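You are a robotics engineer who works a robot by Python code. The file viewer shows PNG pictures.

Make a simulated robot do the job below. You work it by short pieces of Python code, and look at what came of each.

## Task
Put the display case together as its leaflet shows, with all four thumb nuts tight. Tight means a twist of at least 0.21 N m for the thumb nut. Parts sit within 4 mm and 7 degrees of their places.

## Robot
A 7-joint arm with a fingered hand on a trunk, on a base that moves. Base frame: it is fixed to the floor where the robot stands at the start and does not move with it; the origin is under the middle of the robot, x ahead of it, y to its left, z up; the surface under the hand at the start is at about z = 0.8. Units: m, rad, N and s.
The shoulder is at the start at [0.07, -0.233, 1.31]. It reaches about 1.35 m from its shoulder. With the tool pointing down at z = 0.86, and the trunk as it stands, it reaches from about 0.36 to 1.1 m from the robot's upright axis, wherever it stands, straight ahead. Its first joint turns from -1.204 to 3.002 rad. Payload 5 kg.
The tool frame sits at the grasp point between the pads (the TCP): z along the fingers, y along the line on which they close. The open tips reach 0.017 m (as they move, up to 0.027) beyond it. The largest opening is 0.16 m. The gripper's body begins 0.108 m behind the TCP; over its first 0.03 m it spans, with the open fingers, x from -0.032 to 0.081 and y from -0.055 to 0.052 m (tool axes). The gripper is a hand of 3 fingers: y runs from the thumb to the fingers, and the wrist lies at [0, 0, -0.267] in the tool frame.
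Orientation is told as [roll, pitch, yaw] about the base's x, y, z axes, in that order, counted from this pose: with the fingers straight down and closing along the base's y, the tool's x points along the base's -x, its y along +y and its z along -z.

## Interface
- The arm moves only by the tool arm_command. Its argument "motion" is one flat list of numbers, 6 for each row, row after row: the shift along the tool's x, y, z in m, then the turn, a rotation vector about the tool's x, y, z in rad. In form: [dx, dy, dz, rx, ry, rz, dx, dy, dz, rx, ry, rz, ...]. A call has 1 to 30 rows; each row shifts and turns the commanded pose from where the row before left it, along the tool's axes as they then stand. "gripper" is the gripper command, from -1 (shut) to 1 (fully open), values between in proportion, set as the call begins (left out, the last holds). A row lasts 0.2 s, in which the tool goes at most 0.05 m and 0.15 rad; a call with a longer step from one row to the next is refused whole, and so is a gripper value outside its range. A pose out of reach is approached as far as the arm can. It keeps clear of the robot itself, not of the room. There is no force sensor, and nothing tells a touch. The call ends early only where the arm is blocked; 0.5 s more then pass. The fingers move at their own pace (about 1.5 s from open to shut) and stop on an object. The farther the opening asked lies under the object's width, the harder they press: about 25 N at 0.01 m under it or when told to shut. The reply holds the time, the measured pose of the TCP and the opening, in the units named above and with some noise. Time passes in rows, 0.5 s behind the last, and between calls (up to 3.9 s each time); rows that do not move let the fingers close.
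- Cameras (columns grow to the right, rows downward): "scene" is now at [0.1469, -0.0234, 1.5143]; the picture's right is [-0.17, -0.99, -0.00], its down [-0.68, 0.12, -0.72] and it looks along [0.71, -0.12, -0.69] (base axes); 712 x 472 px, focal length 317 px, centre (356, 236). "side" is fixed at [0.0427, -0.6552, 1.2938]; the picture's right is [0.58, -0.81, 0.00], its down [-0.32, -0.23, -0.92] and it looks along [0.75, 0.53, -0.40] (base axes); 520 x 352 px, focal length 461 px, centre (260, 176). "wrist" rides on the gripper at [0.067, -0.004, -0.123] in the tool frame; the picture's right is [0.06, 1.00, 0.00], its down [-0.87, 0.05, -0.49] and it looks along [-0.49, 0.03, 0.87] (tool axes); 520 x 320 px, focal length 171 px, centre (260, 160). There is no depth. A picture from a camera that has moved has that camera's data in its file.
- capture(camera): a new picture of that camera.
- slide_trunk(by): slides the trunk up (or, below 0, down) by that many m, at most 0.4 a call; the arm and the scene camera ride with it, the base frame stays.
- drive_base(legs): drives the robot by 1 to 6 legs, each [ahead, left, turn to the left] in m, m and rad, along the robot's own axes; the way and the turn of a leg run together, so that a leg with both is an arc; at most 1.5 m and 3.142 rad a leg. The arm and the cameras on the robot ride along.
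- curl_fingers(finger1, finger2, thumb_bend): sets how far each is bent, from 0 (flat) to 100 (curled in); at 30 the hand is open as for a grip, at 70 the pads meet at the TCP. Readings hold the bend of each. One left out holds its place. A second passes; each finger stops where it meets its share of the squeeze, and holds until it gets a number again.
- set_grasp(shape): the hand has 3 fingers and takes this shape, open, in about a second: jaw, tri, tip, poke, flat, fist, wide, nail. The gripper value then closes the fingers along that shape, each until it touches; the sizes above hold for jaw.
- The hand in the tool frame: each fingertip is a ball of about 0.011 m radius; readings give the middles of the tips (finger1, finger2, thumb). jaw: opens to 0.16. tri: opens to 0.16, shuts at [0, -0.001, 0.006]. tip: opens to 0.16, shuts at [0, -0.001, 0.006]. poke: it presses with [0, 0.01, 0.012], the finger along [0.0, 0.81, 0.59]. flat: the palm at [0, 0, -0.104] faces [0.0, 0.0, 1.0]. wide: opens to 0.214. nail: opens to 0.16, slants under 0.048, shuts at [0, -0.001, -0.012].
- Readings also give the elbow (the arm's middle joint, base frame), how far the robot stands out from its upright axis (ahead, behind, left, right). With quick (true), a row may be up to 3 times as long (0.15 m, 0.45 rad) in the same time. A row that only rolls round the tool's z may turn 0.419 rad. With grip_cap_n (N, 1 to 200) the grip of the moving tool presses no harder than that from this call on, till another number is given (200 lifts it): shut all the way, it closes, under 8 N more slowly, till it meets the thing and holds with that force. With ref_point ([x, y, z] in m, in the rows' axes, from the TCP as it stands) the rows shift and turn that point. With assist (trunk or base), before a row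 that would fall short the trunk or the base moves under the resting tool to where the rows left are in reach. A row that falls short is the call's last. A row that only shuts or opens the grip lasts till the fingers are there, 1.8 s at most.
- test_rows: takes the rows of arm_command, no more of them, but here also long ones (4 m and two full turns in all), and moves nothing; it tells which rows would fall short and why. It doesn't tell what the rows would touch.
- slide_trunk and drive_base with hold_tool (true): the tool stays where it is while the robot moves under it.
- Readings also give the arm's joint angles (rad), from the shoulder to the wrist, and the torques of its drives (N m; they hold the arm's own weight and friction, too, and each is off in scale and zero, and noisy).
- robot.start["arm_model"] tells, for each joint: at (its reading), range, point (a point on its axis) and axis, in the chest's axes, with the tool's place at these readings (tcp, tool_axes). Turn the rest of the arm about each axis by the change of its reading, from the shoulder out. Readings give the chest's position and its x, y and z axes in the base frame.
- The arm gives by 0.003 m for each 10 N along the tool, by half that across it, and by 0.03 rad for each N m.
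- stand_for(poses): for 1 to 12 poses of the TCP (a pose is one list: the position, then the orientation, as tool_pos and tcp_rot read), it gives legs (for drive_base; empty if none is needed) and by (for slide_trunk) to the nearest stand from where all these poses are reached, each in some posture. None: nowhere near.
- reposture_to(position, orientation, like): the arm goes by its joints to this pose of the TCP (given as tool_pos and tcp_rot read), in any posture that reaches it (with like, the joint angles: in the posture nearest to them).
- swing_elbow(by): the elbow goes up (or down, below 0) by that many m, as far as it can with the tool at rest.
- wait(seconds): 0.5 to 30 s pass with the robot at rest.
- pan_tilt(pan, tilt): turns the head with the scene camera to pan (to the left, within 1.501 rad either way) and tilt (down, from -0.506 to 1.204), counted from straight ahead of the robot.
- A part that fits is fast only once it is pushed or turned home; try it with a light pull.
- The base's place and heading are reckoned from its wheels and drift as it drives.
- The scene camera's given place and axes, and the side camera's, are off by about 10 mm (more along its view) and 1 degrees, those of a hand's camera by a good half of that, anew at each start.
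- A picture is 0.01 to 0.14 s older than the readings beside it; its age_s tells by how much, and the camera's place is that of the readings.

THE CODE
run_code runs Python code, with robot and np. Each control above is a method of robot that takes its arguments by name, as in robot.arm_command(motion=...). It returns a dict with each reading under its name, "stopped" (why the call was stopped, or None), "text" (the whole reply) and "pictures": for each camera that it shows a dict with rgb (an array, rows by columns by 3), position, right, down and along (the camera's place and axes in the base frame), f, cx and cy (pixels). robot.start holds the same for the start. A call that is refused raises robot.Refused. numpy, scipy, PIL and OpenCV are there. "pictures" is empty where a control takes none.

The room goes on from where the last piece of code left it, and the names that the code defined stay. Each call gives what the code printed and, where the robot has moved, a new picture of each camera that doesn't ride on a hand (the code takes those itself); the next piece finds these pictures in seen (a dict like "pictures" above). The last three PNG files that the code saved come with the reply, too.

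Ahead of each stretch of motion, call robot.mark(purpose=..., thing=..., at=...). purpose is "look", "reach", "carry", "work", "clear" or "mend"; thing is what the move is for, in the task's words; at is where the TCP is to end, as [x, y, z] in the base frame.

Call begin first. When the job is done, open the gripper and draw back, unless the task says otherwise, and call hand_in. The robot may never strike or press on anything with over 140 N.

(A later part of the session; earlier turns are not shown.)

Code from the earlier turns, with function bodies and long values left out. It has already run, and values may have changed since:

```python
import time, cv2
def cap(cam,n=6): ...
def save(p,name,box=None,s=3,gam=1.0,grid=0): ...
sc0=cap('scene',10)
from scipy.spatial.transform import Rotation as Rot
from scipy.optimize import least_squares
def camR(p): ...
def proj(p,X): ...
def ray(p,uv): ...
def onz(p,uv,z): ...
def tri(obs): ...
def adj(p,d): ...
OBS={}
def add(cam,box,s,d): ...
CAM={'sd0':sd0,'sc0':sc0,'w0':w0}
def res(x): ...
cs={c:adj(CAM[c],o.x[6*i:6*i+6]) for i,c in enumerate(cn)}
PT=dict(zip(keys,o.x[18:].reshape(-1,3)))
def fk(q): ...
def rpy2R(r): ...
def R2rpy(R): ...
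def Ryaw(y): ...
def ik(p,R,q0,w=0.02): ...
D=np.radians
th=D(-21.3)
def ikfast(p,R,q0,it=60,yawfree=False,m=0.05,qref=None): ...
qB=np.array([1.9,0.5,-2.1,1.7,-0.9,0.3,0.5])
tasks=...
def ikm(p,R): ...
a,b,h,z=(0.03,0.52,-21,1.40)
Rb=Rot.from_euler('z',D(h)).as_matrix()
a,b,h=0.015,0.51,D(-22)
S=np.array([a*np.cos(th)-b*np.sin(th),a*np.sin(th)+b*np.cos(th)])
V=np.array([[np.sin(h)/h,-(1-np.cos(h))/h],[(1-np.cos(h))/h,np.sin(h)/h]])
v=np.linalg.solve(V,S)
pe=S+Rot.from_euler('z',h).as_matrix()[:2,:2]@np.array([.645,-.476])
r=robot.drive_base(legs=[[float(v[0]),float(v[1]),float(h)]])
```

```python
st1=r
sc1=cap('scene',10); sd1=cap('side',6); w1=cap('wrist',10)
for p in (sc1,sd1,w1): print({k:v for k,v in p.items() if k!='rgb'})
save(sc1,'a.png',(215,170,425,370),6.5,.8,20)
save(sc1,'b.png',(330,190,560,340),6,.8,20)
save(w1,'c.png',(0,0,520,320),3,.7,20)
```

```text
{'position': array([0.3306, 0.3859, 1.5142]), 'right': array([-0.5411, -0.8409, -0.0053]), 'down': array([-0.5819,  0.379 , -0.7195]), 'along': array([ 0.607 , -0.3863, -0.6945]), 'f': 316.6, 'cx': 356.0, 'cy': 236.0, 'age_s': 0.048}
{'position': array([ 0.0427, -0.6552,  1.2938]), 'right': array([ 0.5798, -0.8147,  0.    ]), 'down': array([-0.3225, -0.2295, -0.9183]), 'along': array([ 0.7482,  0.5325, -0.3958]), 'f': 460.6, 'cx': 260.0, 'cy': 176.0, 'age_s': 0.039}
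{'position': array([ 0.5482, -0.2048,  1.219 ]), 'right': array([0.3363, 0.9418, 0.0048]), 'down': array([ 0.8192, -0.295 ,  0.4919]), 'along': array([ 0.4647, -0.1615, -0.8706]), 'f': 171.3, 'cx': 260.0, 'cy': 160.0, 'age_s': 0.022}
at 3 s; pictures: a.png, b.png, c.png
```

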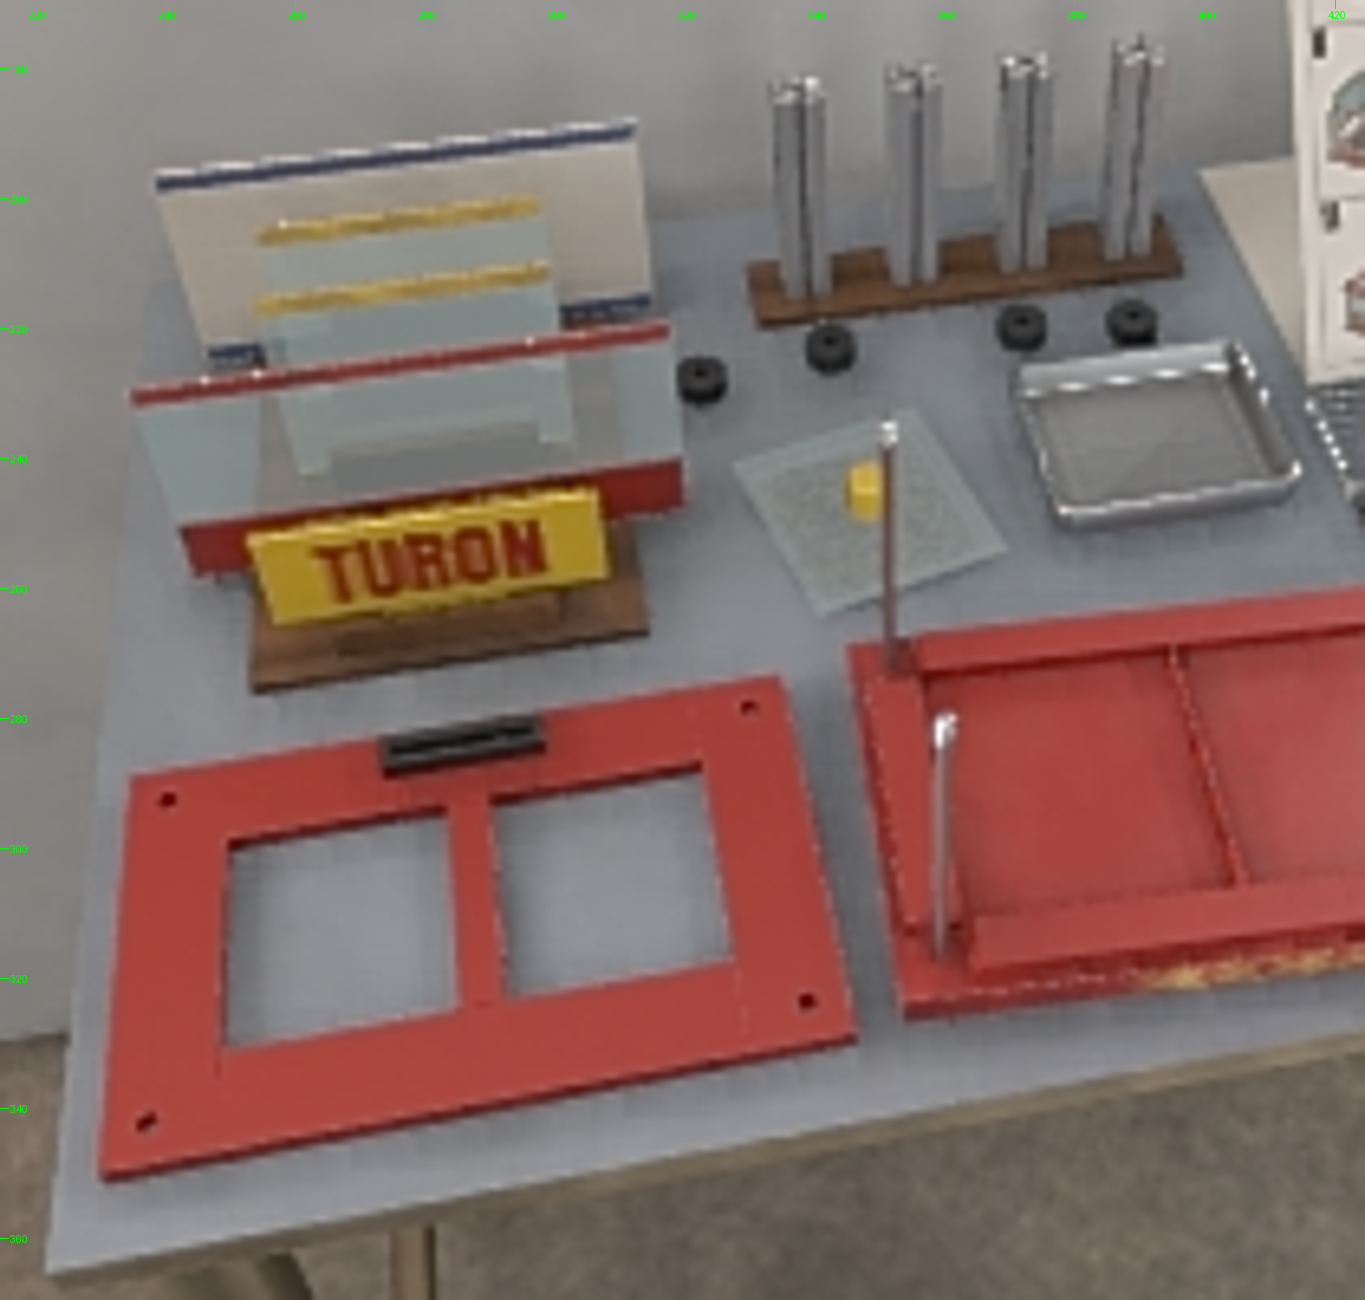

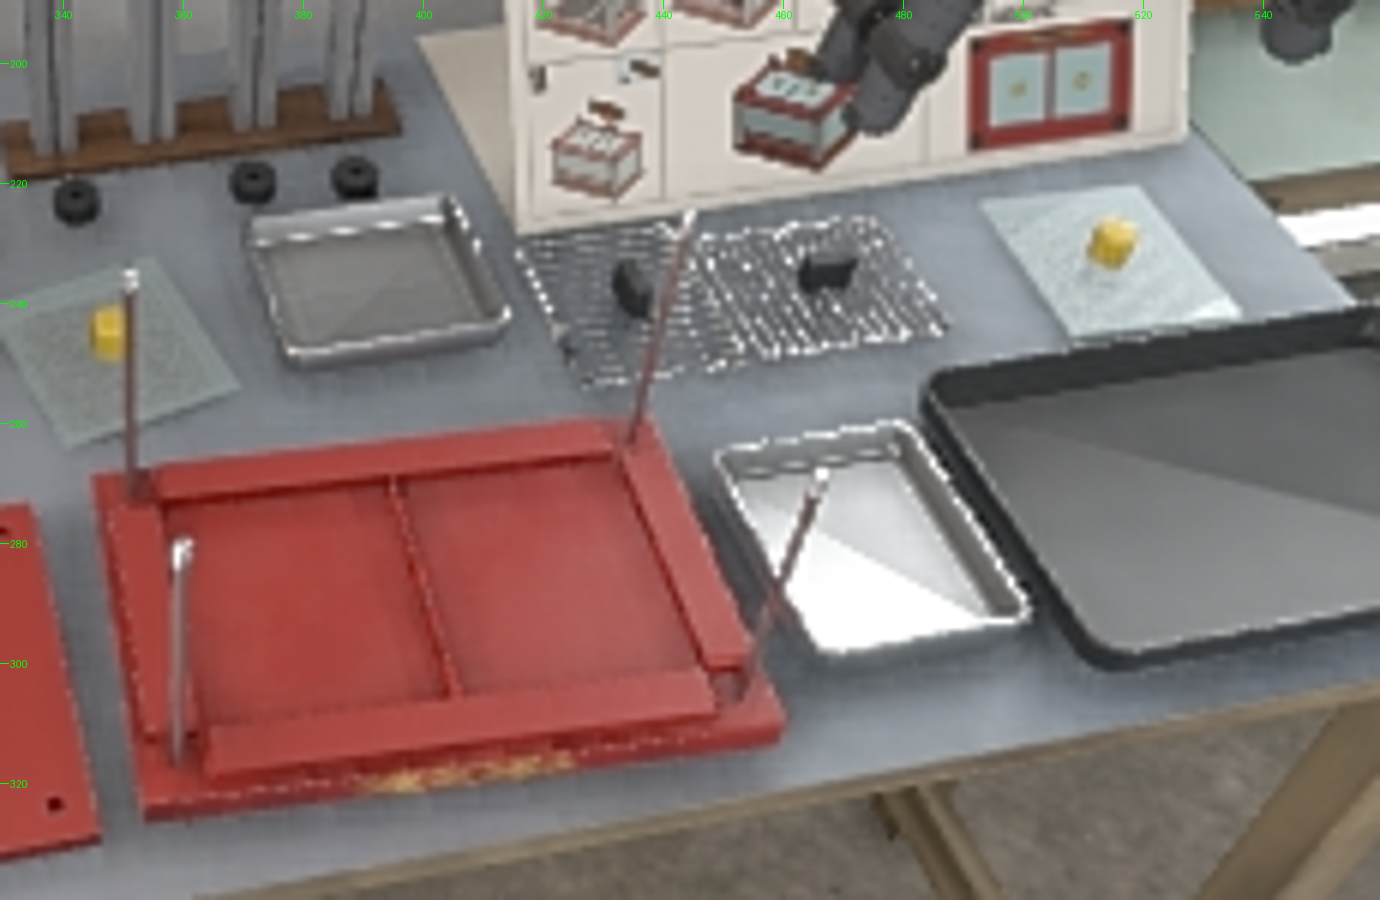

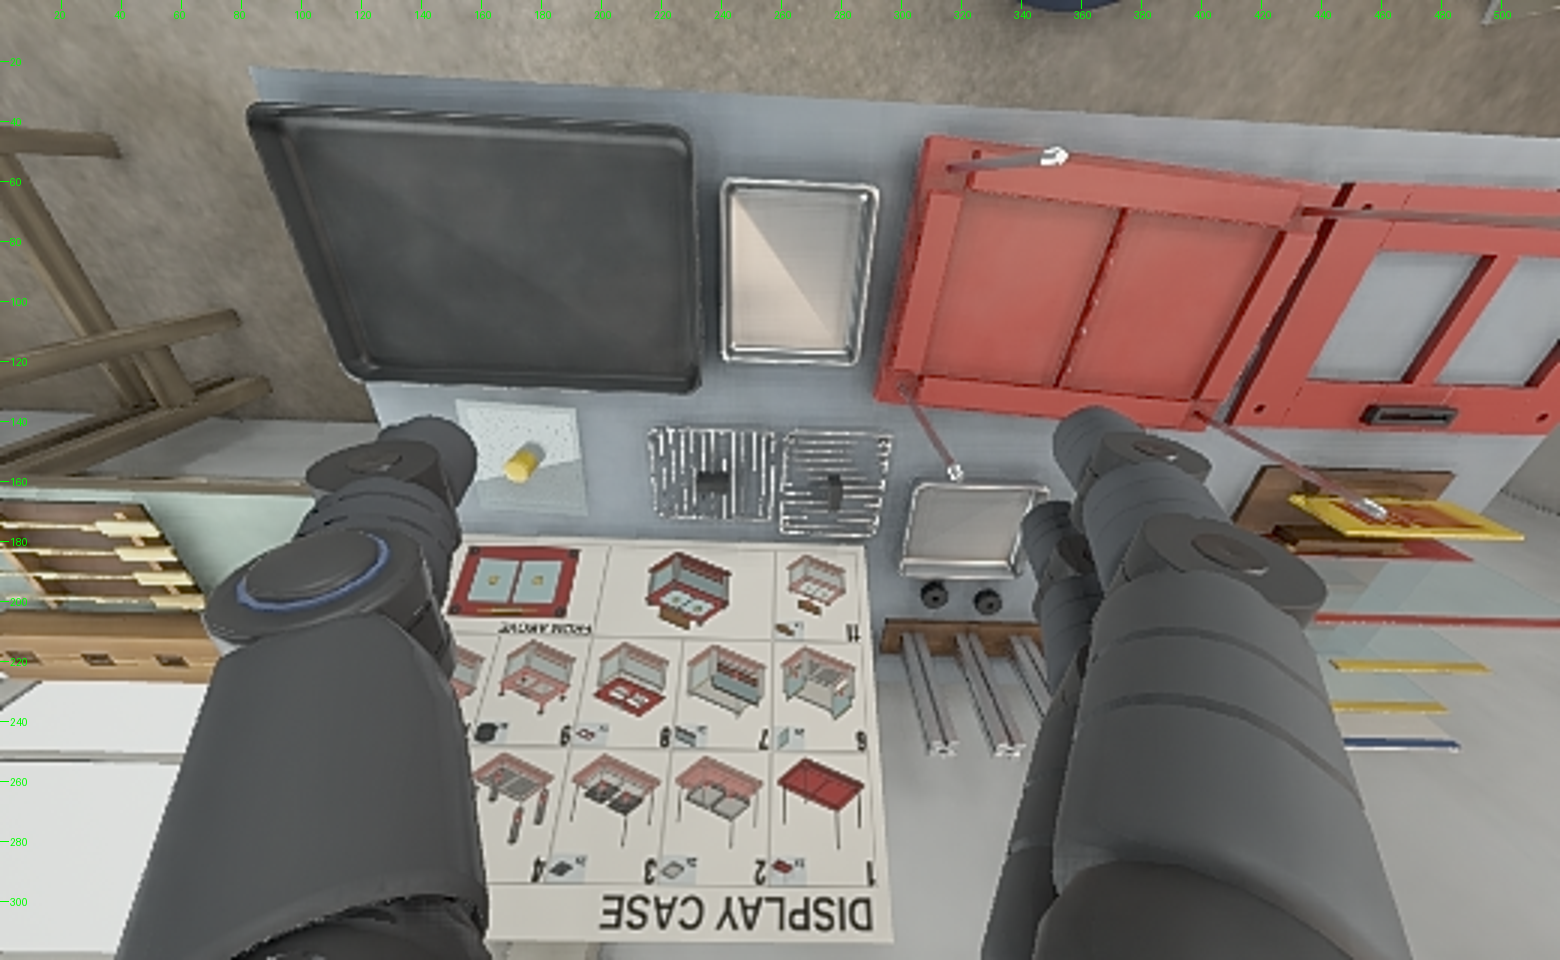

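```python
CAM.update(sc1=sc1,w1=w1)
add('sc1',(215,170),6.5,dict(rFLt=(944,718),rFLb=(941,958),rBLt=(889,428),hFL=(146,1121),hFR=(807,1001),hBL=(167,799),hBR=(749,708),fFL=(99,1171),fFR=(857,1036),fBL=(131,775),fBR=(779,675),
 n1=(702,370),n2=(831,340),n3=(1022,320),n4=(1133,313),tFL=(47,1270),fpL=(131,391),fpR=(669,323),s1L=(255,297),s1R=(550,261),s2L=(258,228),s2R=(541,196),bpL=(156,171),bpR=(636,119),sgL=(247,532),sgR=(599,485),p1=(797,87),p2=(913,73),p3=(1025,62),p4=(1138,50),bBL=(847,646),bFL=(901,1001)))
add('sc1',(330,190),6,dict(rFRt=(823,472),rBRt=(691,213),rFRb=(741,697),rBRb=(630,440),bFR=(786,722),bBR=(648,415),kR=(1117,231),lRBL=(978,201),lRBR=(1139,185),LkL=(1018,89),LkR=(1082,80),h2=(829,258)))
add('w1',(0,0),3,dict(rFRt=(1060,156),rBRt=(955,474),rBLt=(1384,515),rFRb=(951,169),rBRb=(905,387),rFLb=(1305,212),rBLb=(1200,413),hFR=(1367,207),hBR=(1260,409),hBL=(1541,417),n4=(934,597),n3=(988,604),kR=(517,469),lRBL=(588,516),LkL=(538,580),LkR=(494,580),p4=(942,749),p3=(1008,750),bpL=(1459,749),s2L=(1447,712),s1L=(1490,670),sgL=(1523,538),bFR=(929,136),h2=(712,486)))
add('sc0',(135,155),6,dict(p4=(1339,141)))
OBS['rBLb'].pop('sc0',None);OBS['rBLb'].pop('sd0',None);OBS['rBLb'].pop('w0',None);OBS['sgR'].pop('sc0',None)
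EPOCH0={'sc0','w0'}
CAL=dict(w=np.zeros(6),sc=np.zeros(6),sd=np.zeros(6),e=np.zeros(3))
def kind(n): return 'w' if n[0]=='w' else n[:2]
def calcam(p,k,cal=None,e0=False,dv=None):
    cal=cal or CAL
    q=adj(p,cal[k] if dv is None else cal[k]+dv)
    if e0:
        e=cal['e'];Rz=Rot.from_euler('z',e[2]).as_matrix()
        q['position']=Rz@q['position']+np.array([e[0],e[1],0])
        for a in('right','down','along'): q[a]=Rz@q[a]
    return q
DV={};PRI=[]
def BA(verbose=True,sig=0.4):
    global PT,cs
    keys=[k for k in OBS if len(OBS[k])>1];cn=[c for c in CAM if any(c in OBS[k] for k in keys)]
    mv=[c for c in cn if kind(c)!='sd']
    cs={c:calcam(CAM[c],kind(c),e0=c in EPOCH0) for c in cn}
    X0=np.array([tri([(cs[c],uv) for c,uv in OBS[k].items()]) for k in keys]);ki={k:i for i,k in enumerate(keys)}
    idx={c:[i for i,k in enumerate(keys) if c in OBS[k]] for c in cn};uvs={c:np.array([OBS[keys[i]][c] for i in idx[c]]) for c in cn}
    n0=21+6*len(mv)
    def un(x):
        cal=dict(w=x[:6],sc=x[6:12],sd=x[12:18],e=x[18:21]);dv={c:x[21+6*i:27+6*i] for i,c in enumerate(mv)}
        return cal,dv,{c:calcam(CAM[c],kind(c),cal,c in EPOCH0,dv.get(c)) for c in cn},x[n0:].reshape(-1,3)
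    def res(x):
        cal,dv,cs,X=un(x);r=[((proj(cs[c],X[idx[c]])-uvs[c])/sig).ravel() for c in cn]
        r=[np.sign(a)*np.sqrt(2*(np.sqrt(1+a*a)-1)) for a in r]
        r+=[cal['w']/np.array([.004,.004,.006,.007,.007,.007]),cal['sc']/np.array([.007,.007,.012,.012,.012,.012]),cal['sd']/np.array([.02,.02,.02,.02,.02,.02]),cal['e']/np.array([.015,.015,.02])]
        r+=[dv[c]/np.array([.0003]*3+[.001]*3) for c in mv]
        for f in PRI: r.append(np.atleast_1d(f({k:X[i] for k,i in ki.items()})))
        return np.concatenate(r)
    x0=np.r_[CAL['w'],CAL['sc'],CAL['sd'],CAL['e'],np.concatenate([DV.get(c,np.zeros(6)) for c in mv]),X0.ravel()]
    o=least_squares(res,x0,x_scale=0.003,max_nfev=30)
    cal,dv,cs,X=un(o.x);CAL.update(cal);DV.update(dv);PT=dict(zip(keys,X))
    C=np.linalg.inv(o.jac.T@o.jac);sd=np.sqrt(np.diag(C))
    print('cal',CAL,'\nsd w',sd[:6],'cost',o.cost,len(o.fun)-len(o.x))
    if verbose:
        for i,k in enumerate(keys):
            if verbose is True or k in verbose: print(k,PT[k],(sd[n0+3*i:n0+3*i+3]*1e3).round(1),{c:(proj(cs[c],PT[k])-uv).round(1).tolist() for c,uv in OBS[k].items() if np.abs(proj(cs[c],PT[k])-uv).max()>.55})
t0=time.time();BA();print(time.time()-t0)
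ps=[robot.capture(camera='wrist')['pictures']['wrist'] for i in range(6)]
print(np.std([p['position'] for p in ps],0),np.std([p['along'] for p in ps],0))
for uv in [(722,180),(880,186),(858,365),(722,362)]: print(onz(cs['w1'],np.array(uv)/3,.825))
```

```text
cal {'w': array([ 0.0028, -0.0016,  0.0051, -0.0084,  0.0069, -0.0005]), 'sc': array([ 0.0057, -0.0092, -0.0094,  0.0017,  0.014 ,  0.0005]), 'sd': array([-0.0039,  0.0113, -0.0169,  0.0012,  0.0081,  0.0001]), 'e': array([-0.0049,  0.003 , -0.0124])} 
sd w [0.0036 0.0035 0.0052 0.0034 0.0036 0.0048] cost 60.96235741368857 208
rFRt [ 0.5789 -0.0914  0.9725] [4.1 3.7 6. ] {}
rFRb [ 0.5799 -0.0906  0.8215] [4.3 3.9 7.4] {'sc1': [-1.1, -0.1]}
rBRt [ 0.7117 -0.1551  0.9726] [4.8 3.9 6.1] {'w1': [0.7, 0.5]}
rBRb [ 0.7148 -0.1538  0.8224] [5.  4.1 7.6] {'sd0': [-0.4, -0.6], 'sc0': [-0.1, -1.4], 'w0': [-0.7, -0.3], 'sc1': [-0.7, -0.0], 'w1': [-1.2, -0.4]}
rFLt [0.6847 0.1321 0.9726] [4.7 5.  6.2] {}
rFLb [0.6849 0.1319 0.8248] [4.8 5.1 7.5] {'sc1': [-0.3, -0.6]}
rBLt [0.8178 0.0691 0.9728] [5.7 4.8 6.2] {'sd0': [-0.5, -0.6], 'sc1': [-0.1, -1.1], 'w1': [-0.9, -0.7]}
hFL [0.7938 0.4132 0.8119] [6.  8.1 7.9] {}
hFR [0.7014 0.1825 0.813 ] [5.  5.6 7.6] {'sd0': [-0.3, -0.6], 'sc0': [0.1, 0.6]}
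hBL [0.931  0.3584 0.8126] [7.  7.8 7.9] {}
hBR [0.841  0.1287 0.8115] [6.  5.4 7.7] {}
fFL [0.7847 0.4335 0.8113] [6.  8.3 7.9] {}
fFR [0.6808 0.1723 0.8099] [4.9 5.5 7.7] {}
fBL [0.9528 0.3669 0.8114] [7.4 7.9 8. ] {}
fBR [0.8505 0.1072 0.8093] [6.1 5.3 7.8] {}
bFR [ 0.5582 -0.1001  0.8216] [4.2 3.9 7.4] {}
bBR [ 0.7216 -0.1761  0.8204] [5.  4.1 7.6] {}
bFL [0.6784 0.1538 0.82  ] [4.9 5.3 7.6] {'sc0': [-0.0, -0.8]}
bBL [0.8417 0.0766 0.8196] [6.  5.  7.7] {}
n1 [1.0382 0.0418 0.8176] [8.  5.4 7.9] {}
n2 [ 1.0224 -0.0263  0.8176] [7.8 5.  7.9] {}
n3 [ 0.9819 -0.1199  0.8165] [7.4 4.7 7.9] {}
n4 [ 0.9529 -0.1711  0.8172] [7.1 4.6 7.8] {}
kL [0.9194 0.0176 0.8278] [7.  5.  7.8] {}
tFL [0.7645 0.4611 0.8023] [6.  8.6 8. ] {}
fpL [1.0495 0.3049 0.9285] [8.2 7.4 7. ] {}
fpR [0.9647 0.0907 0.9271] [7.2 5.4 6.8] {}
s1L [1.0766 0.2398 0.9294] [8.4 6.9 6.9] {}
s1R [1.0305 0.1168 0.9283] [7.9 5.7 6.9] {}
s2L [1.1259 0.2203 0.9294] [9.  6.9 7. ] {}
s2R [1.0781 0.0982 0.9283] [8.4 5.7 6.9] {}
bpL [1.1914 0.2459 0.9303] [9.8 7.3 7. ] {'sc0': [-0.0, -0.6]}
bpR [1.1061 0.0328 0.9305] [8.7 5.5 6.9] {}
sgL [0.9862 0.2866 0.882 ] [7.5 7.1 7.2] {'sc0': [-0.7, 0.3], 'w0': [-0.0, 0.6], 'sc1': [0.3, 1.0]}
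sgR [0.9316 0.1469 0.8863] [6.9 5.7 7.2] {'sc1': [-0.0, -0.7]}
p1 [ 1.0766 -0.0432  0.9382] [8.4 5.  6.8] {}
p2 [ 1.0538 -0.0979  0.9386] [8.2 4.8 6.8] {}
p3 [ 1.0327 -0.1529  0.9378] [8.  4.7 6.8] {}
kR [ 0.6762 -0.4808  0.8275] [5.1 6.1 7.6] {'w0': [0.6, 0.2]}
lRBL [ 0.7466 -0.4595  0.8078] [5.6 6.  7.9] {}
lRBR [ 0.7039 -0.5474  0.8087] [5.5 6.8 7.9] {}
h2 [ 0.7466 -0.3308  0.8275] [5.3 4.9 7.6] {'sc0': [0.0, 0.7]}
h1 [ 0.7941 -0.2325  0.8291] [5.8 4.5 7.6] {}
LkL [ 0.7772 -0.5164  0.8445] [5.9 6.5 7.6] {}
LkR [ 0.7622 -0.5541  0.8445] [5.9 6.9 7.6] {}
LnFL [ 0.774  -0.4865  0.8209] [5.9 6.2 7.8] {}
LnBL [ 0.8018 -0.4969  0.8685] [6.2 6.4 7.4] {}
LnBR [ 0.7635 -0.583   0.8715] [6.4 7.4 8.1] {}
LnFR [ 0.7377 -0.5718  0.822 ] [6.1 7.2 8.5] {}
p4 [ 1.0123 -0.2084  0.9363] [8.  4.8 6.9] {}
3.246934175491333
[0. 0. 0.] [0. 0. 0.]
[ 0.5367 -0.2337  0.825 ]
[ 0.5743 -0.1371  0.825 ]
[ 0.686  -0.1821  0.825 ]
[ 0.6486 -0.2803  0.825 ]
at 3 s; pictures: none, as the robot has not moved
```

```python
ST=st1
def toChest(p,R,st=None):
    st=st or ST;C=np.array(st['chest axes']).T
    U,_,Vt=np.linalg.svd(C);C=U@Vt
    return C.T@(np.array(p)-np.array(st['chest position'])),C.T@R
print(np.array(ST['chest axes']))
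pc,Rc=toChest(ST['tool_pos'],rpy2R(ST['tcp_rot']));print(pc,fk(np.array(ST['joint angles']))[0])
```

```text
[[ 0.9201 -0.3917 -0.0032]
 [ 0.3917  0.9201  0.0059]
 [ 0.0006 -0.0067  1.    ]]
[ 0.6398 -0.4737 -0.2088] [ 0.637  -0.4663 -0.2033]
at 3 s; pictures: none, as the robot has not moved
```

```python
tgt=[0.611,-0.208,1.09];yaw=D(68)
pc,Rc=toChest(tgt,Ryaw(yaw))
q,e=ikfast(pc,Rc,np.array([2.0,1.1,-2.35,2.0,-1.1,0.1,-0.8]),80,False,0.15);print(q,e)
robot.mark(purpose='reach',thing='first pan',at=tgt)
try:
    r=robot.reposture_to(position=tgt,orientation=[0,0,float(yaw)],like=[float(x) for x in q]);print(r['text']);ST=r
except robot.Refused as ex: print('refused',ex)
```

```text
[ 2.4303  1.0441 -2.4156  2.029  -1.3161  0.3211 -0.7343] 0.011255755488631145
t: 17.2
tool_pos: [0.611, -0.2073, 1.0903]
tcp_rot: [0.001, -0.001, 1.186]
gripper_width: 0.1597
shape: jaw
bend: [30.0, 30.0, 30.0]
fingertips: [[0.0151, 0.0907, 0.0058], [-0.0144, 0.0893, 0.0063], [0.0003, -0.0927, 0.0047]]
joint angles: [2.431, 1.042, -2.391, 2.039, -1.36, 0.328, -0.73]
joint torques: [37.27, -23.19, 13.28, -5.29, -0.09, -0.18, 0.02]
elbow: [0.1956, -0.2982, 1.5246]
trunk travel left (down, up): [-0.7, 0.24]
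robot x, y, heading: [0.2088, 0.4646, -0.404]
stands out: [0.744, 0.28, 0.28, 0.813]
chest position: [0.2067, 0.4577, 1.3089]
chest axes: [[0.9201, -0.3916, -0.0033], [0.3916, 0.9201, 0.0053], [0.001, -0.0062, 1.0]]
head pan, tilt: [-0.169, 0.764]
at 17 s; pictures: scene, side
```

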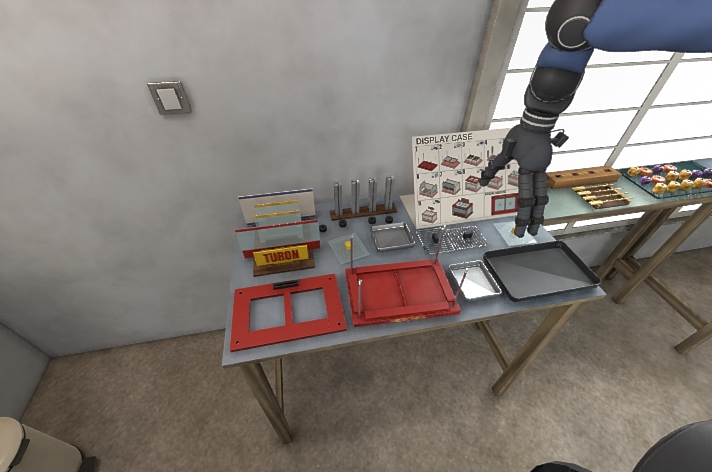

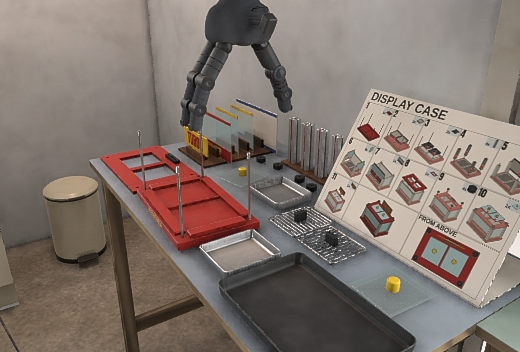

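```python
st2=ST
w2=cap('wrist',8);sc2=cap('scene',6);sd2=cap('side',6)
save(w2,'a.png',(140,20,400,320),4.6,.7,20)
save(w1,'b.png',(225,35,465,215),6,.7,20)
save(sd2,'c.png',(165,60,315,170),9,.6,10)
tp=np.array(ST['tool_pos']);TR=rpy2R(ST['tcp_rot'])
for ft in ST['fingertips']:
    P=tp+TR@np.array(ft); print(P,proj(calcam(sd2,'sd'),P),proj(calcam(sc2,'sc'),P),proj(calcam(w2,'w'),P))
```

```text
[ 0.5213 -0.1872  1.0846] [191.1112 123.8056] [534.635  231.6506] [372.0594 145.7245]
[ 0.5336 -0.1604  1.0841] [183.9563 119.3852] [521.1552 233.2447] [357.118  175.6675]
[ 0.6968 -0.2424  1.0855] [282.9176 104.9895] [484.9213 182.0025] [140.1592 149.9612]
at 17 s; pictures: a.png, b.png, c.png
```

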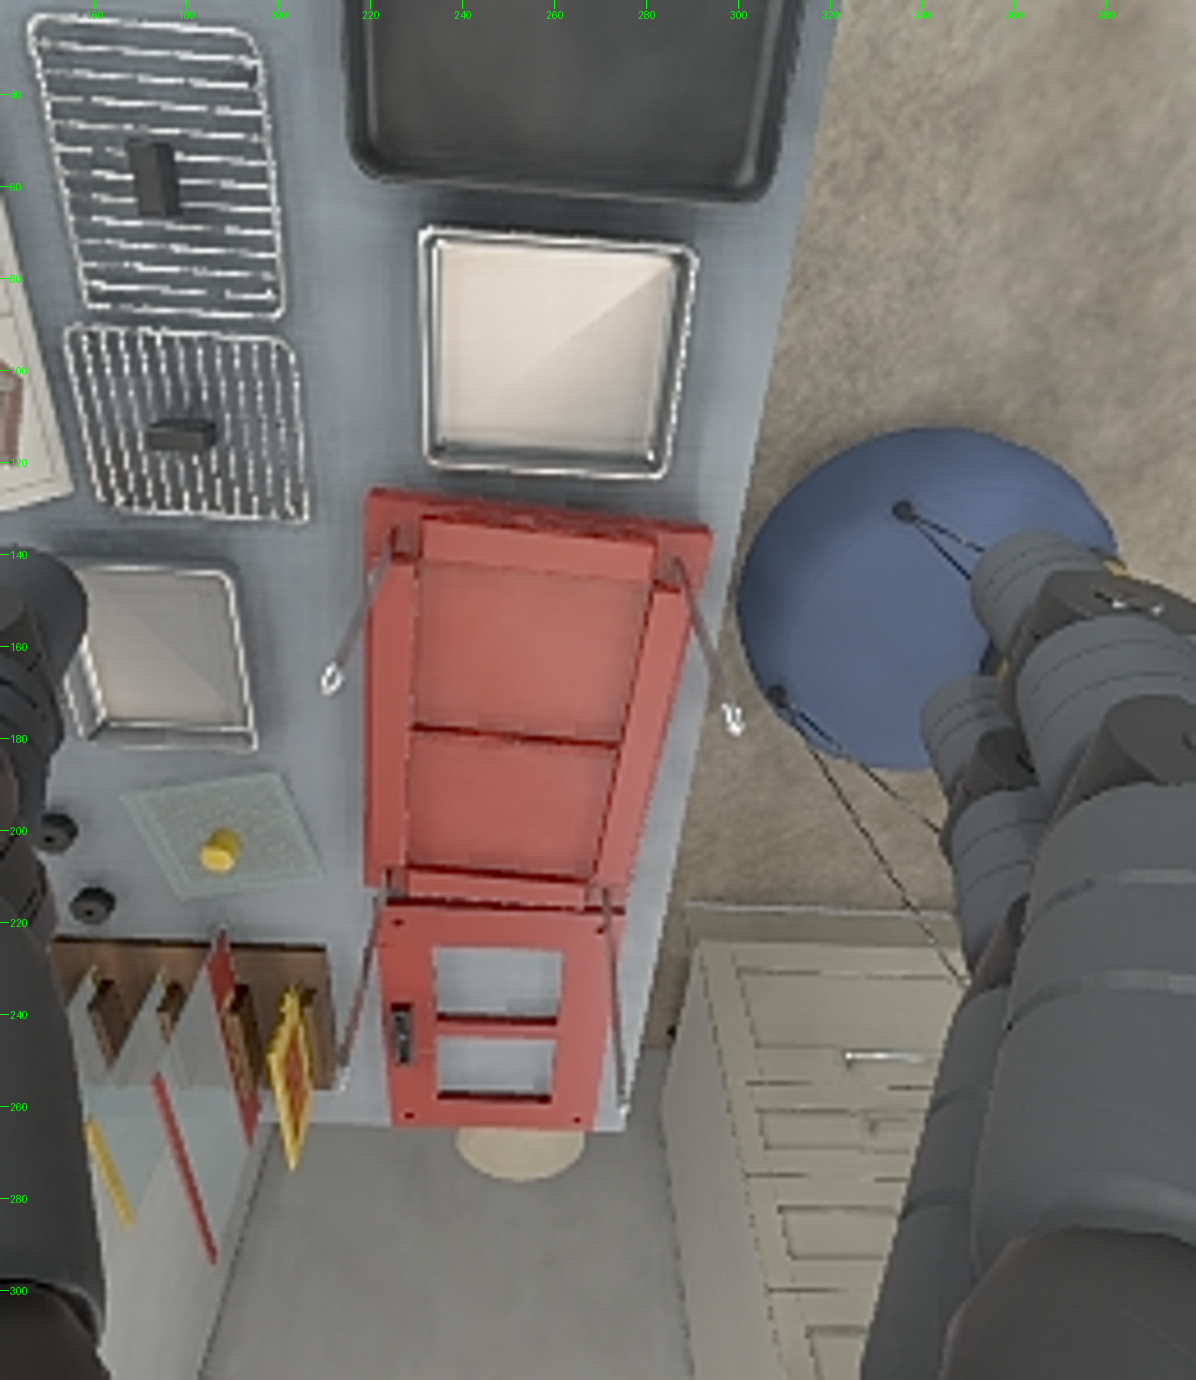

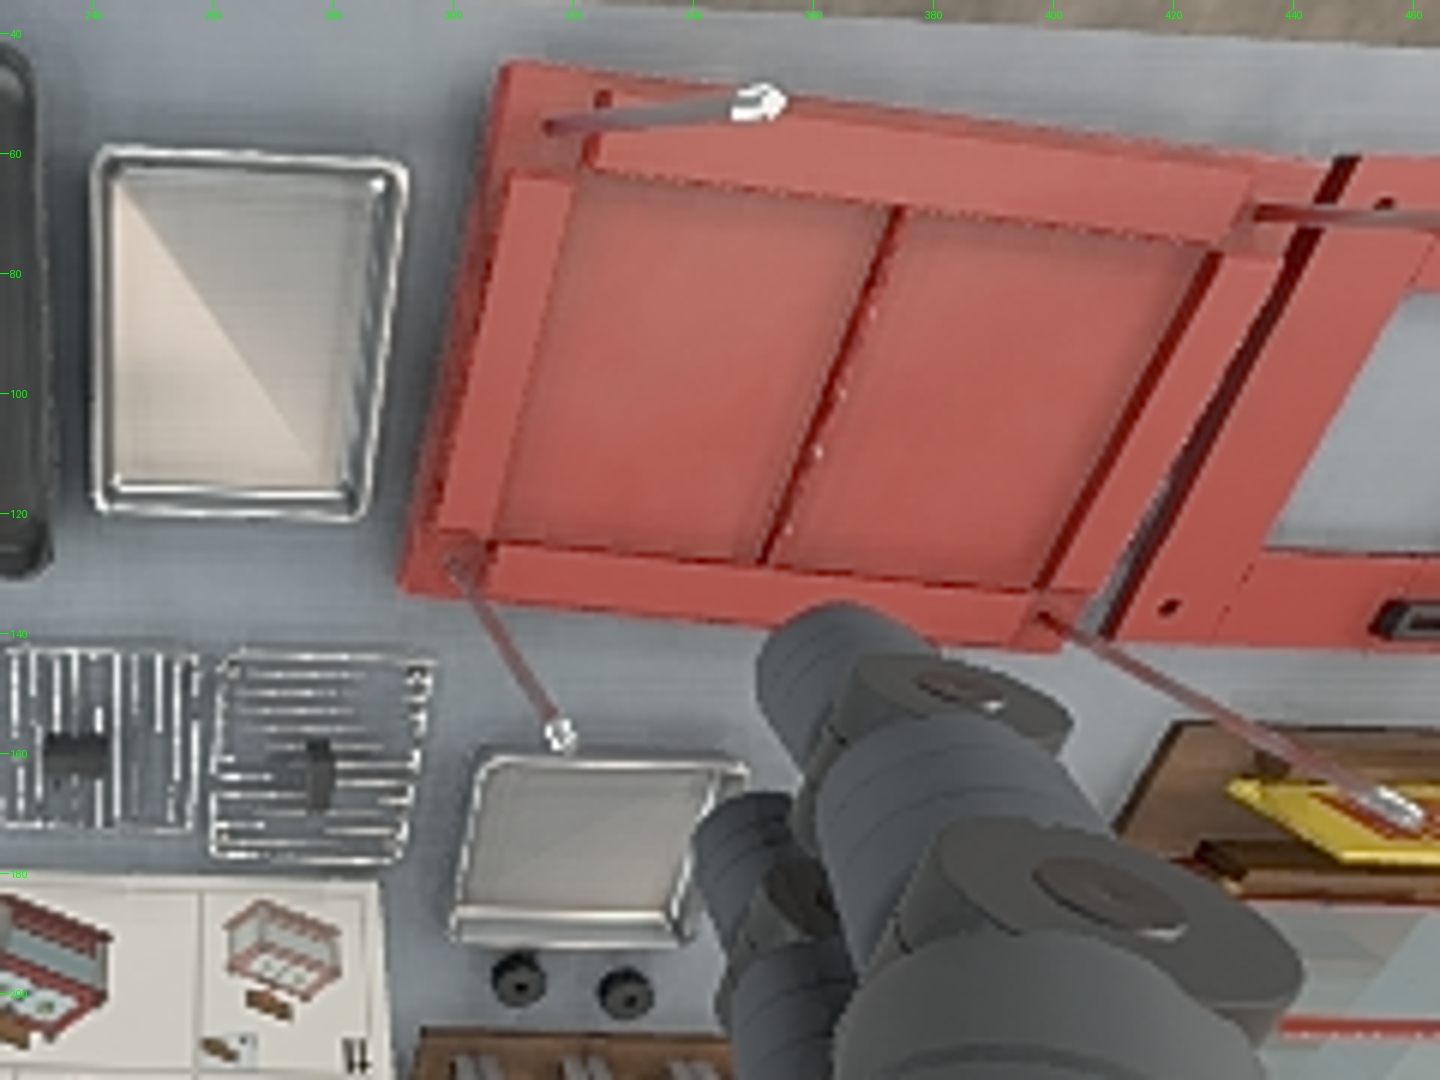

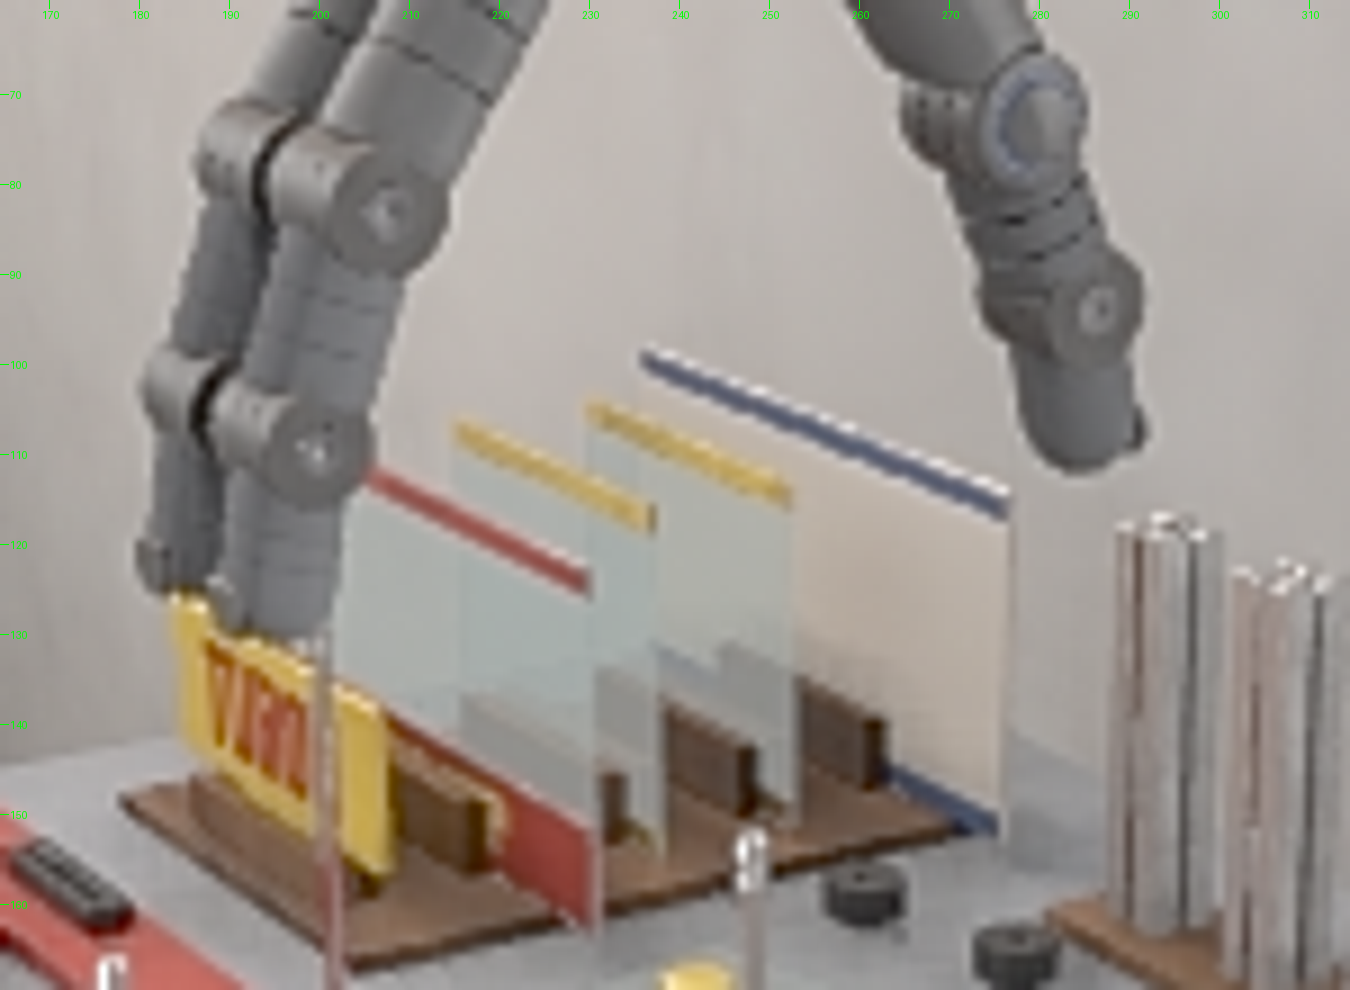

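```python
CAM.update(w2=w2)
add('w2',(140,20),4.6,dict(rFRt=(738,729),rBRt=(328,688),rBLt=(339,1088),rFLt=(624,1115),rFRb=(677,560),hFR=(601,931),hBR=(398,923),hBL=(409,1115),hFL=(577,1120),n1=(92,907),n2=(54,835),kL=(217,856),fpL=(214,1263),fpR=(156,1074),sgL=(294,1170),s1L=(132,1228),bFR=(712,531),bBR=(366,500),fBL=(391,1126),fFL=(594,1129),tFL=(627,1130),h1=(180,441),h2=(148,180)))
add('w1',(225,35),6,dict(rFRt=(778,101),rBRt=(563,741),rBLt=(1419,818),rFRb=(551,127),rFLb=(1259,212),rBLb=(1044,617),hFR=(1385,204),hBR=(1169,608),n4=(520,986),n3=(628,1000),bFR=(512,62),bBR=(408,596),bBL=(1060,650),h1=(321,783)))
for c in ['sd0','sc0','w0','sc1','w1']: OBS['rBRb'].pop(c,None)
BA()
for ft in ST['fingertips']:
    P=tp+TR@np.array(ft); print(P,proj(calcam(sd2,'sd'),P),proj(calcam(sc2,'sc'),P),proj(calcam(w2,'w'),P))
```

```text
cal {'w': array([ 0.0034, -0.0037,  0.0029, -0.0059,  0.0043, -0.002 ]), 'sc': array([ 0.0059, -0.0093, -0.0097, -0.0014,  0.0161, -0.0027]), 'sd': array([-0.0066,  0.0065, -0.0164, -0.0039,  0.0071,  0.0005]), 'e': array([-0.0047,  0.006 , -0.0125])} 
sd w [0.0007 0.0023 0.0039 0.0018 0.0027 0.0045] cost 73.22986454264786 253
rFRt [ 0.5754 -0.0898  0.9742] [1.  1.6 5.2] {}
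rFRb [ 0.5758 -0.0901  0.8233] [1.  1.7 6.4] {'sc1': [-1.0, -0.1]}
rBRt [ 0.7084 -0.1534  0.9735] [1.5 1.2 5.3] {'w1': [0.8, 0.3]}
rFLt [0.6805 0.1327 0.9736] [2.1 4.2 5.3] {'w2': [0.1, -1.0]}
rFLb [0.68   0.1319 0.8255] [2.1 4.2 6.4] {}
rBLt [0.8137 0.0698 0.9721] [2.9 3.7 5.4] {'sc1': [-0.2, -0.9], 'w1': [-1.3, -0.6]}
hFL [0.7885 0.4124 0.8118] [3.8 7.6 6.7] {}
hFR [0.697  0.1825 0.8137] [2.4 4.8 6.5] {'sd0': [-0.1, -0.6], 'w1': [-0.0, 0.6]}
hBL [0.9258 0.358  0.8117] [4.7 7.2 6.7] {}
hBR [0.8359 0.1289 0.8116] [3.3 4.5 6.6] {}
fFL [0.7793 0.4326 0.8111] [3.9 7.9 6.7] {}
fFR [0.676  0.1722 0.8109] [2.3 4.7 6.6] {}
fBL [0.9471 0.3665 0.811 ] [5.  7.4 6.8] {}
fBR [0.8451 0.1076 0.8096] [3.4 4.3 6.7] {}
bFR [ 0.5544 -0.0991  0.8233] [1.1 1.6 6.4] {'w2': [0.2, 0.8]}
bBR [ 0.7182 -0.1739  0.8216] [1.7 1.2 6.5] {}
bFL [0.6737 0.1539 0.821 ] [2.3 4.5 6.5] {'sc0': [-0.0, -0.9]}
bBL [0.8352 0.0777 0.821 ] [3.2 3.9 6.6] {'w1': [-0.9, 0.3]}
n1 [1.0324 0.0423 0.8168] [5.3 4.1 6.7] {}
n2 [ 1.0161 -0.0253  0.8172] [5.1 3.4 6.7] {}
n3 [ 0.9767 -0.1186  0.8169] [4.6 2.5 6.7] {}
n4 [ 0.9478 -0.1696  0.8177] [4.3 2.1 6.7] {}
kL [0.9137 0.0181 0.8278] [4.2 3.6 6.6] {}
tFL [0.7588 0.46   0.8022] [3.9 8.2 6.8] {'w2': [-0.9, 0.2]}
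fpL [1.0433 0.305  0.9273] [5.8 6.8 5.8] {}
fpR [0.9591 0.0914 0.926 ] [4.5 4.3 5.8] {'w2': [-0.5, 1.0]}
s1L [1.0709 0.2401 0.9278] [5.9 6.2 5.8] {'sc1': [-0.0, 0.6]}
s1R [1.0251 0.1175 0.9273] [5.3 4.8 5.8] {}
s2L [1.1203 0.2207 0.9278] [6.5 6.1 5.8] {}
s2R [1.0725 0.099  0.9272] [5.9 4.7 5.9] {}
bpL [1.1857 0.2463 0.9283] [7.3 6.6 5.9] {'sc0': [-0.0, -0.7]}
bpR [1.1005 0.0339 0.9294] [6.1 4.2 5.9] {}
sgL [0.9809 0.2865 0.8811] [5.  6.5 6.1] {'sc0': [-0.7, 0.2], 'sc1': [0.3, 1.0]}
sgR [0.9263 0.1474 0.8859] [4.3 4.9 6.1] {'sc1': [-0.0, -0.7]}
p1 [ 1.0712 -0.0419  0.9374] [5.8 3.5 5.8] {}
p2 [ 1.0486 -0.0964  0.938 ] [5.5 3.  5.8] {}
p3 [ 1.0275 -0.1513  0.9374] [5.3 2.5 5.8] {}
kR [ 0.6719 -0.4785  0.83  ] [1.9 3.1 6.5] {}
lRBL [ 0.742  -0.4573  0.8099] [2.4 2.9 6.7] {}
lRBR [ 0.6996 -0.5448  0.811 ] [2.4 3.9 6.7] {}
h2 [ 0.7424 -0.3292  0.8293] [2.  1.6 6.5] {'sc0': [0.1, 0.6]}
h1 [ 0.7881 -0.2308  0.8307] [2.5 1.2 6.5] {}
LkL [ 0.7727 -0.5139  0.8465] [2.9 3.6 6.4] {}
LkR [ 0.7577 -0.5514  0.8466] [2.8 4.  6.4] {}
LnFL [ 0.7695 -0.484   0.8228] [2.9 3.2 6.6] {}
LnBL [ 0.7974 -0.4943  0.8702] [3.3 3.4 6.3] {}
LnBR [ 0.759  -0.5799  0.8738] [3.7 4.6 7. ] {}
LnFR [ 0.7332 -0.5689  0.8246] [3.3 4.4 7.3] {}
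p4 [ 1.0078 -0.2069  0.9357] [5.4 2.4 5.9] {}
[ 0.5213 -0.1872  1.0846] [193.2502 124.5586] [533.5836 231.2921] [370.1092 149.1069]
[ 0.5336 -0.1604  1.0841] [186.0271 120.0341] [520.133  232.8397] [355.5881 178.3802]
[ 0.6968 -0.2424  1.0855] [284.9235 105.2629] [484.2468 181.5108] [141.8954 152.9998]
at 17 s; pictures: none, as the robot has not moved
```

```python
CMD=np.array([0.611,-0.208,1.09,0,0,D(68)])
LOG=[]
def G(w): return float(np.clip(2*w/0.16-1,-1,1))
def plan(wps,v=0.2,wv=0.65,acc=0.35,blend=0.03,start=None):
    """wps: list of (x,y,z,yaw) or 6-vectors; v scalar or list per segment"""
    P=[np.array(CMD if start is None else start,float)]
    for w in wps:
        w=np.array(w,float)
        if len(w)==3: w=np.r_[w,P[-1][3:]]
        elif len(w)==4: w=np.r_[w[:3],P[-1][3:5],w[3]]
        P.append(w)
    vs=list(v) if np.ndim(v) else [v]*len(wps)
    bl=list(blend) if np.ndim(blend) else [blend]*len(wps)
    K=0.24/wv
    def ln(a,b): return max(np.linalg.norm(a[:3]-b[:3]),K*np.linalg.norm(a[3:]-b[3:]),1e-9)
    pts=[P[0]];vl=[vs[0]]
    cur=P[0]
    for i in range(1,len(P)):
        if i<len(P)-1:
            L1=ln(P[i-1],P[i]);L2=ln(P[i],P[i+1]);b=min(bl[i-1],L1*.5,L2*.5)
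            A=P[i]+(P[i-1]-P[i])*b/L1;B=P[i]+(P[i+1]-P[i])*b/L2
        else: A=P[i];b=0
        n=max(2,int(ln(cur,A)/0.0005))
        for t in np.linspace(0,1,n+1)[1:]: pts.append(cur+(A-cur)*t);vl.append(vs[i-1])
        cur=A
        if b>0:
            for t in np.linspace(0,1,max(4,int(b/0.0003)))[1:]: pts.append((1-t)**2*A+2*t*(1-t)*P[i]+t*t*B);vl.append(vs[i-1]*(1-t)+vs[i]*t)
            cur=B
    pts=np.array(pts);ds=np.array([ln(pts[i],pts[i+1]) for i in range(len(pts)-1)]);vv=np.array(vl,float);vv[0]=vv[-1]=0.004
    for i in range(len(ds)): vv[i+1]=min(vv[i+1],np.sqrt(vv[i]**2+2*acc*ds[i]))
    for i in range(len(ds)-1,-1,-1): vv[i]=min(vv[i],np.sqrt(vv[i+1]**2+2*acc*ds[i]))
    T=np.r_[0,np.cumsum(2*ds/(vv[:-1]+vv[1:]))];n=max(1,int(np.ceil(T[-1]/0.2)))
    ts=np.linspace(0,T[-1],n+1)
    return np.array([np.interp(ts,T,pts[:,j]) for j in range(6)]).T
def torows(S):
    rows=[]
    for a,b in zip(S[:-1],S[1:]):
        Ra=rpy2R(a[3:]);Rb=rpy2R(b[3:])
        rows.append(np.r_[Ra.T@(b[:3]-a[:3]),Rot.from_matrix(Ra.T@Rb).as_rotvec()])
    return np.array(rows)
def wrap(a): return (a+np.pi)%(2*np.pi)-np.pi
def show(r):
    m=np.r_[r['tool_pos'],r['tcp_rot']];e=m-CMD;e[3:]=wrap(e[3:])
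    print('t',r['t'],'pos',m[:3],'rpy',np.degrees(m[3:]).round(1),'err mm',(e[:3]*1e3).round(1),'mrad',(e[3:]*1e3).round(0),'w',r['gripper_width'],'stop',r['stopped'])
    print('   q',np.array(r['joint angles']).round(2),'tq',r['joint torques'],'chest z',r['chest position'][2])
def run(S,g=None,cap_n=None,hold=0,quiet=False):
    global CMD,ST
    rows=torows(S) if len(S)>1 else np.zeros((0,6))
    if hold: rows=np.r_[rows,np.zeros((hold,6))];S=np.r_[S,[S[-1]]*hold]
    for i in range(0,len(rows),30):
        kw={}
        if i==0 and g is not None: kw['gripper']=float(g)
        if i==0 and cap_n is not None: kw['grip_cap_n']=float(cap_n)
        r=robot.arm_command(motion=[float(x) for x in rows[i:i+30].ravel()],**kw);ST=r
        CMD=S[min(i+30,len(rows))].copy();LOG.append((CMD.copy(),{k:v for k,v in r.items() if k!='pictures'}))
        if r['stopped'] or 'short' in r['text']:
            print(r['text']);show(r);raise RuntimeError('stopped')
    if not quiet: show(r)
    return r
def go(wps,g=None,cap_n=None,hold=0,quiet=False,**kw): return run(plan(wps,**kw),g,cap_n,hold,quiet)
def grip(g,cap_n=None,n=1): return run(np.array([CMD]),g,cap_n,n)
def check(wps,**kw):
    S=plan(wps,**kw);st=max(1,int(np.ceil((len(S)-1)/30)));S2=np.r_[S[:-1:st],S[-1:]]
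    print(len(S)-1,'rows;',robot.test_rows(motion=[float(x) for x in torows(S2).ravel()])['text'].split('\n')[0])
for c,uvs,box,s in [('w2',[(420,228),(700,247),(665,478),(425,470)],(140,20),4.6),('w1',[(90,146),(412,163),(364,521),(96,515)],(225,35),6)]:
    P=np.array([onz(cs[c],np.array(box)+np.array(uv)/s,.825) for uv in uvs]);print(P,P.mean(0))
robot.mark(purpose='reach',thing='first pan',at=[0.608,-0.207,0.825])
r=go([(0.608,-0.207,0.92,D(68))],g=G(0.14))
print(r['text'])
w3=cap('wrist',8);st3=ST
save(w3,'a.png',None,3,.7,20)
```

```text
[[ 0.6437 -0.2779  0.825 ]
 [ 0.5308 -0.2329  0.825 ]
 [ 0.5708 -0.1371  0.825 ]
 [ 0.6832 -0.1787  0.825 ]] [ 0.6071 -0.2067  0.825 ]
[[ 0.5312 -0.2338  0.825 ]
 [ 0.5708 -0.1356  0.825 ]
 [ 0.6822 -0.1821  0.825 ]
 [ 0.6454 -0.279   0.825 ]] [ 0.6074 -0.2076  0.825 ]
t 19.0 pos [ 0.609  -0.2067  0.9191] rpy [ 0.2  0.  68.1] err mm [ 1.   0.3 -0.9] mrad [3. 0. 1.] w 0.1386 stop None
   q [ 2.09  1.09 -2.32  2.03 -1.22  0.08 -0.73] tq [40.92, -15.05, 13.18, -2.35, 0.02, -0.23, 0.06] chest z 1.311
t: 19.0
tool_pos: [0.609, -0.2067, 0.9191]
tcp_rot: [0.003, 0.0, 1.188]
gripper_width: 0.1386
shape: jaw
bend: [35.0, 35.0, 36.0]
fingertips: [[0.0155, 0.08, 0.0065], [-0.0144, 0.0802, 0.0064], [-0.0003, -0.0819, 0.0046]]
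joint angles: [2.086, 1.091, -2.32, 2.028, -1.222, 0.08, -0.726]
joint torques: [40.92, -15.05, 13.18, -2.35, 0.02, -0.23, 0.06]
elbow: [0.227, -0.3241, 1.4269]
joints allow a turn about the tool's z of: [3.665, -2.269]
trunk travel left (down, up): [-0.7, 0.24]
robot x, y, heading: [0.2088, 0.4646, -0.404]
stands out: [0.733, 0.28, 0.28, 0.825]
chest position: [0.2073, 0.4576, 1.311]
chest axes: [[0.9201, -0.3916, -0.0036], [0.3916, 0.9201, 0.0054], [0.0012, -0.0064, 1.0]]
head pan, tilt: [-0.169, 0.764]
at 19 s; pictures: scene, side, a.png
```

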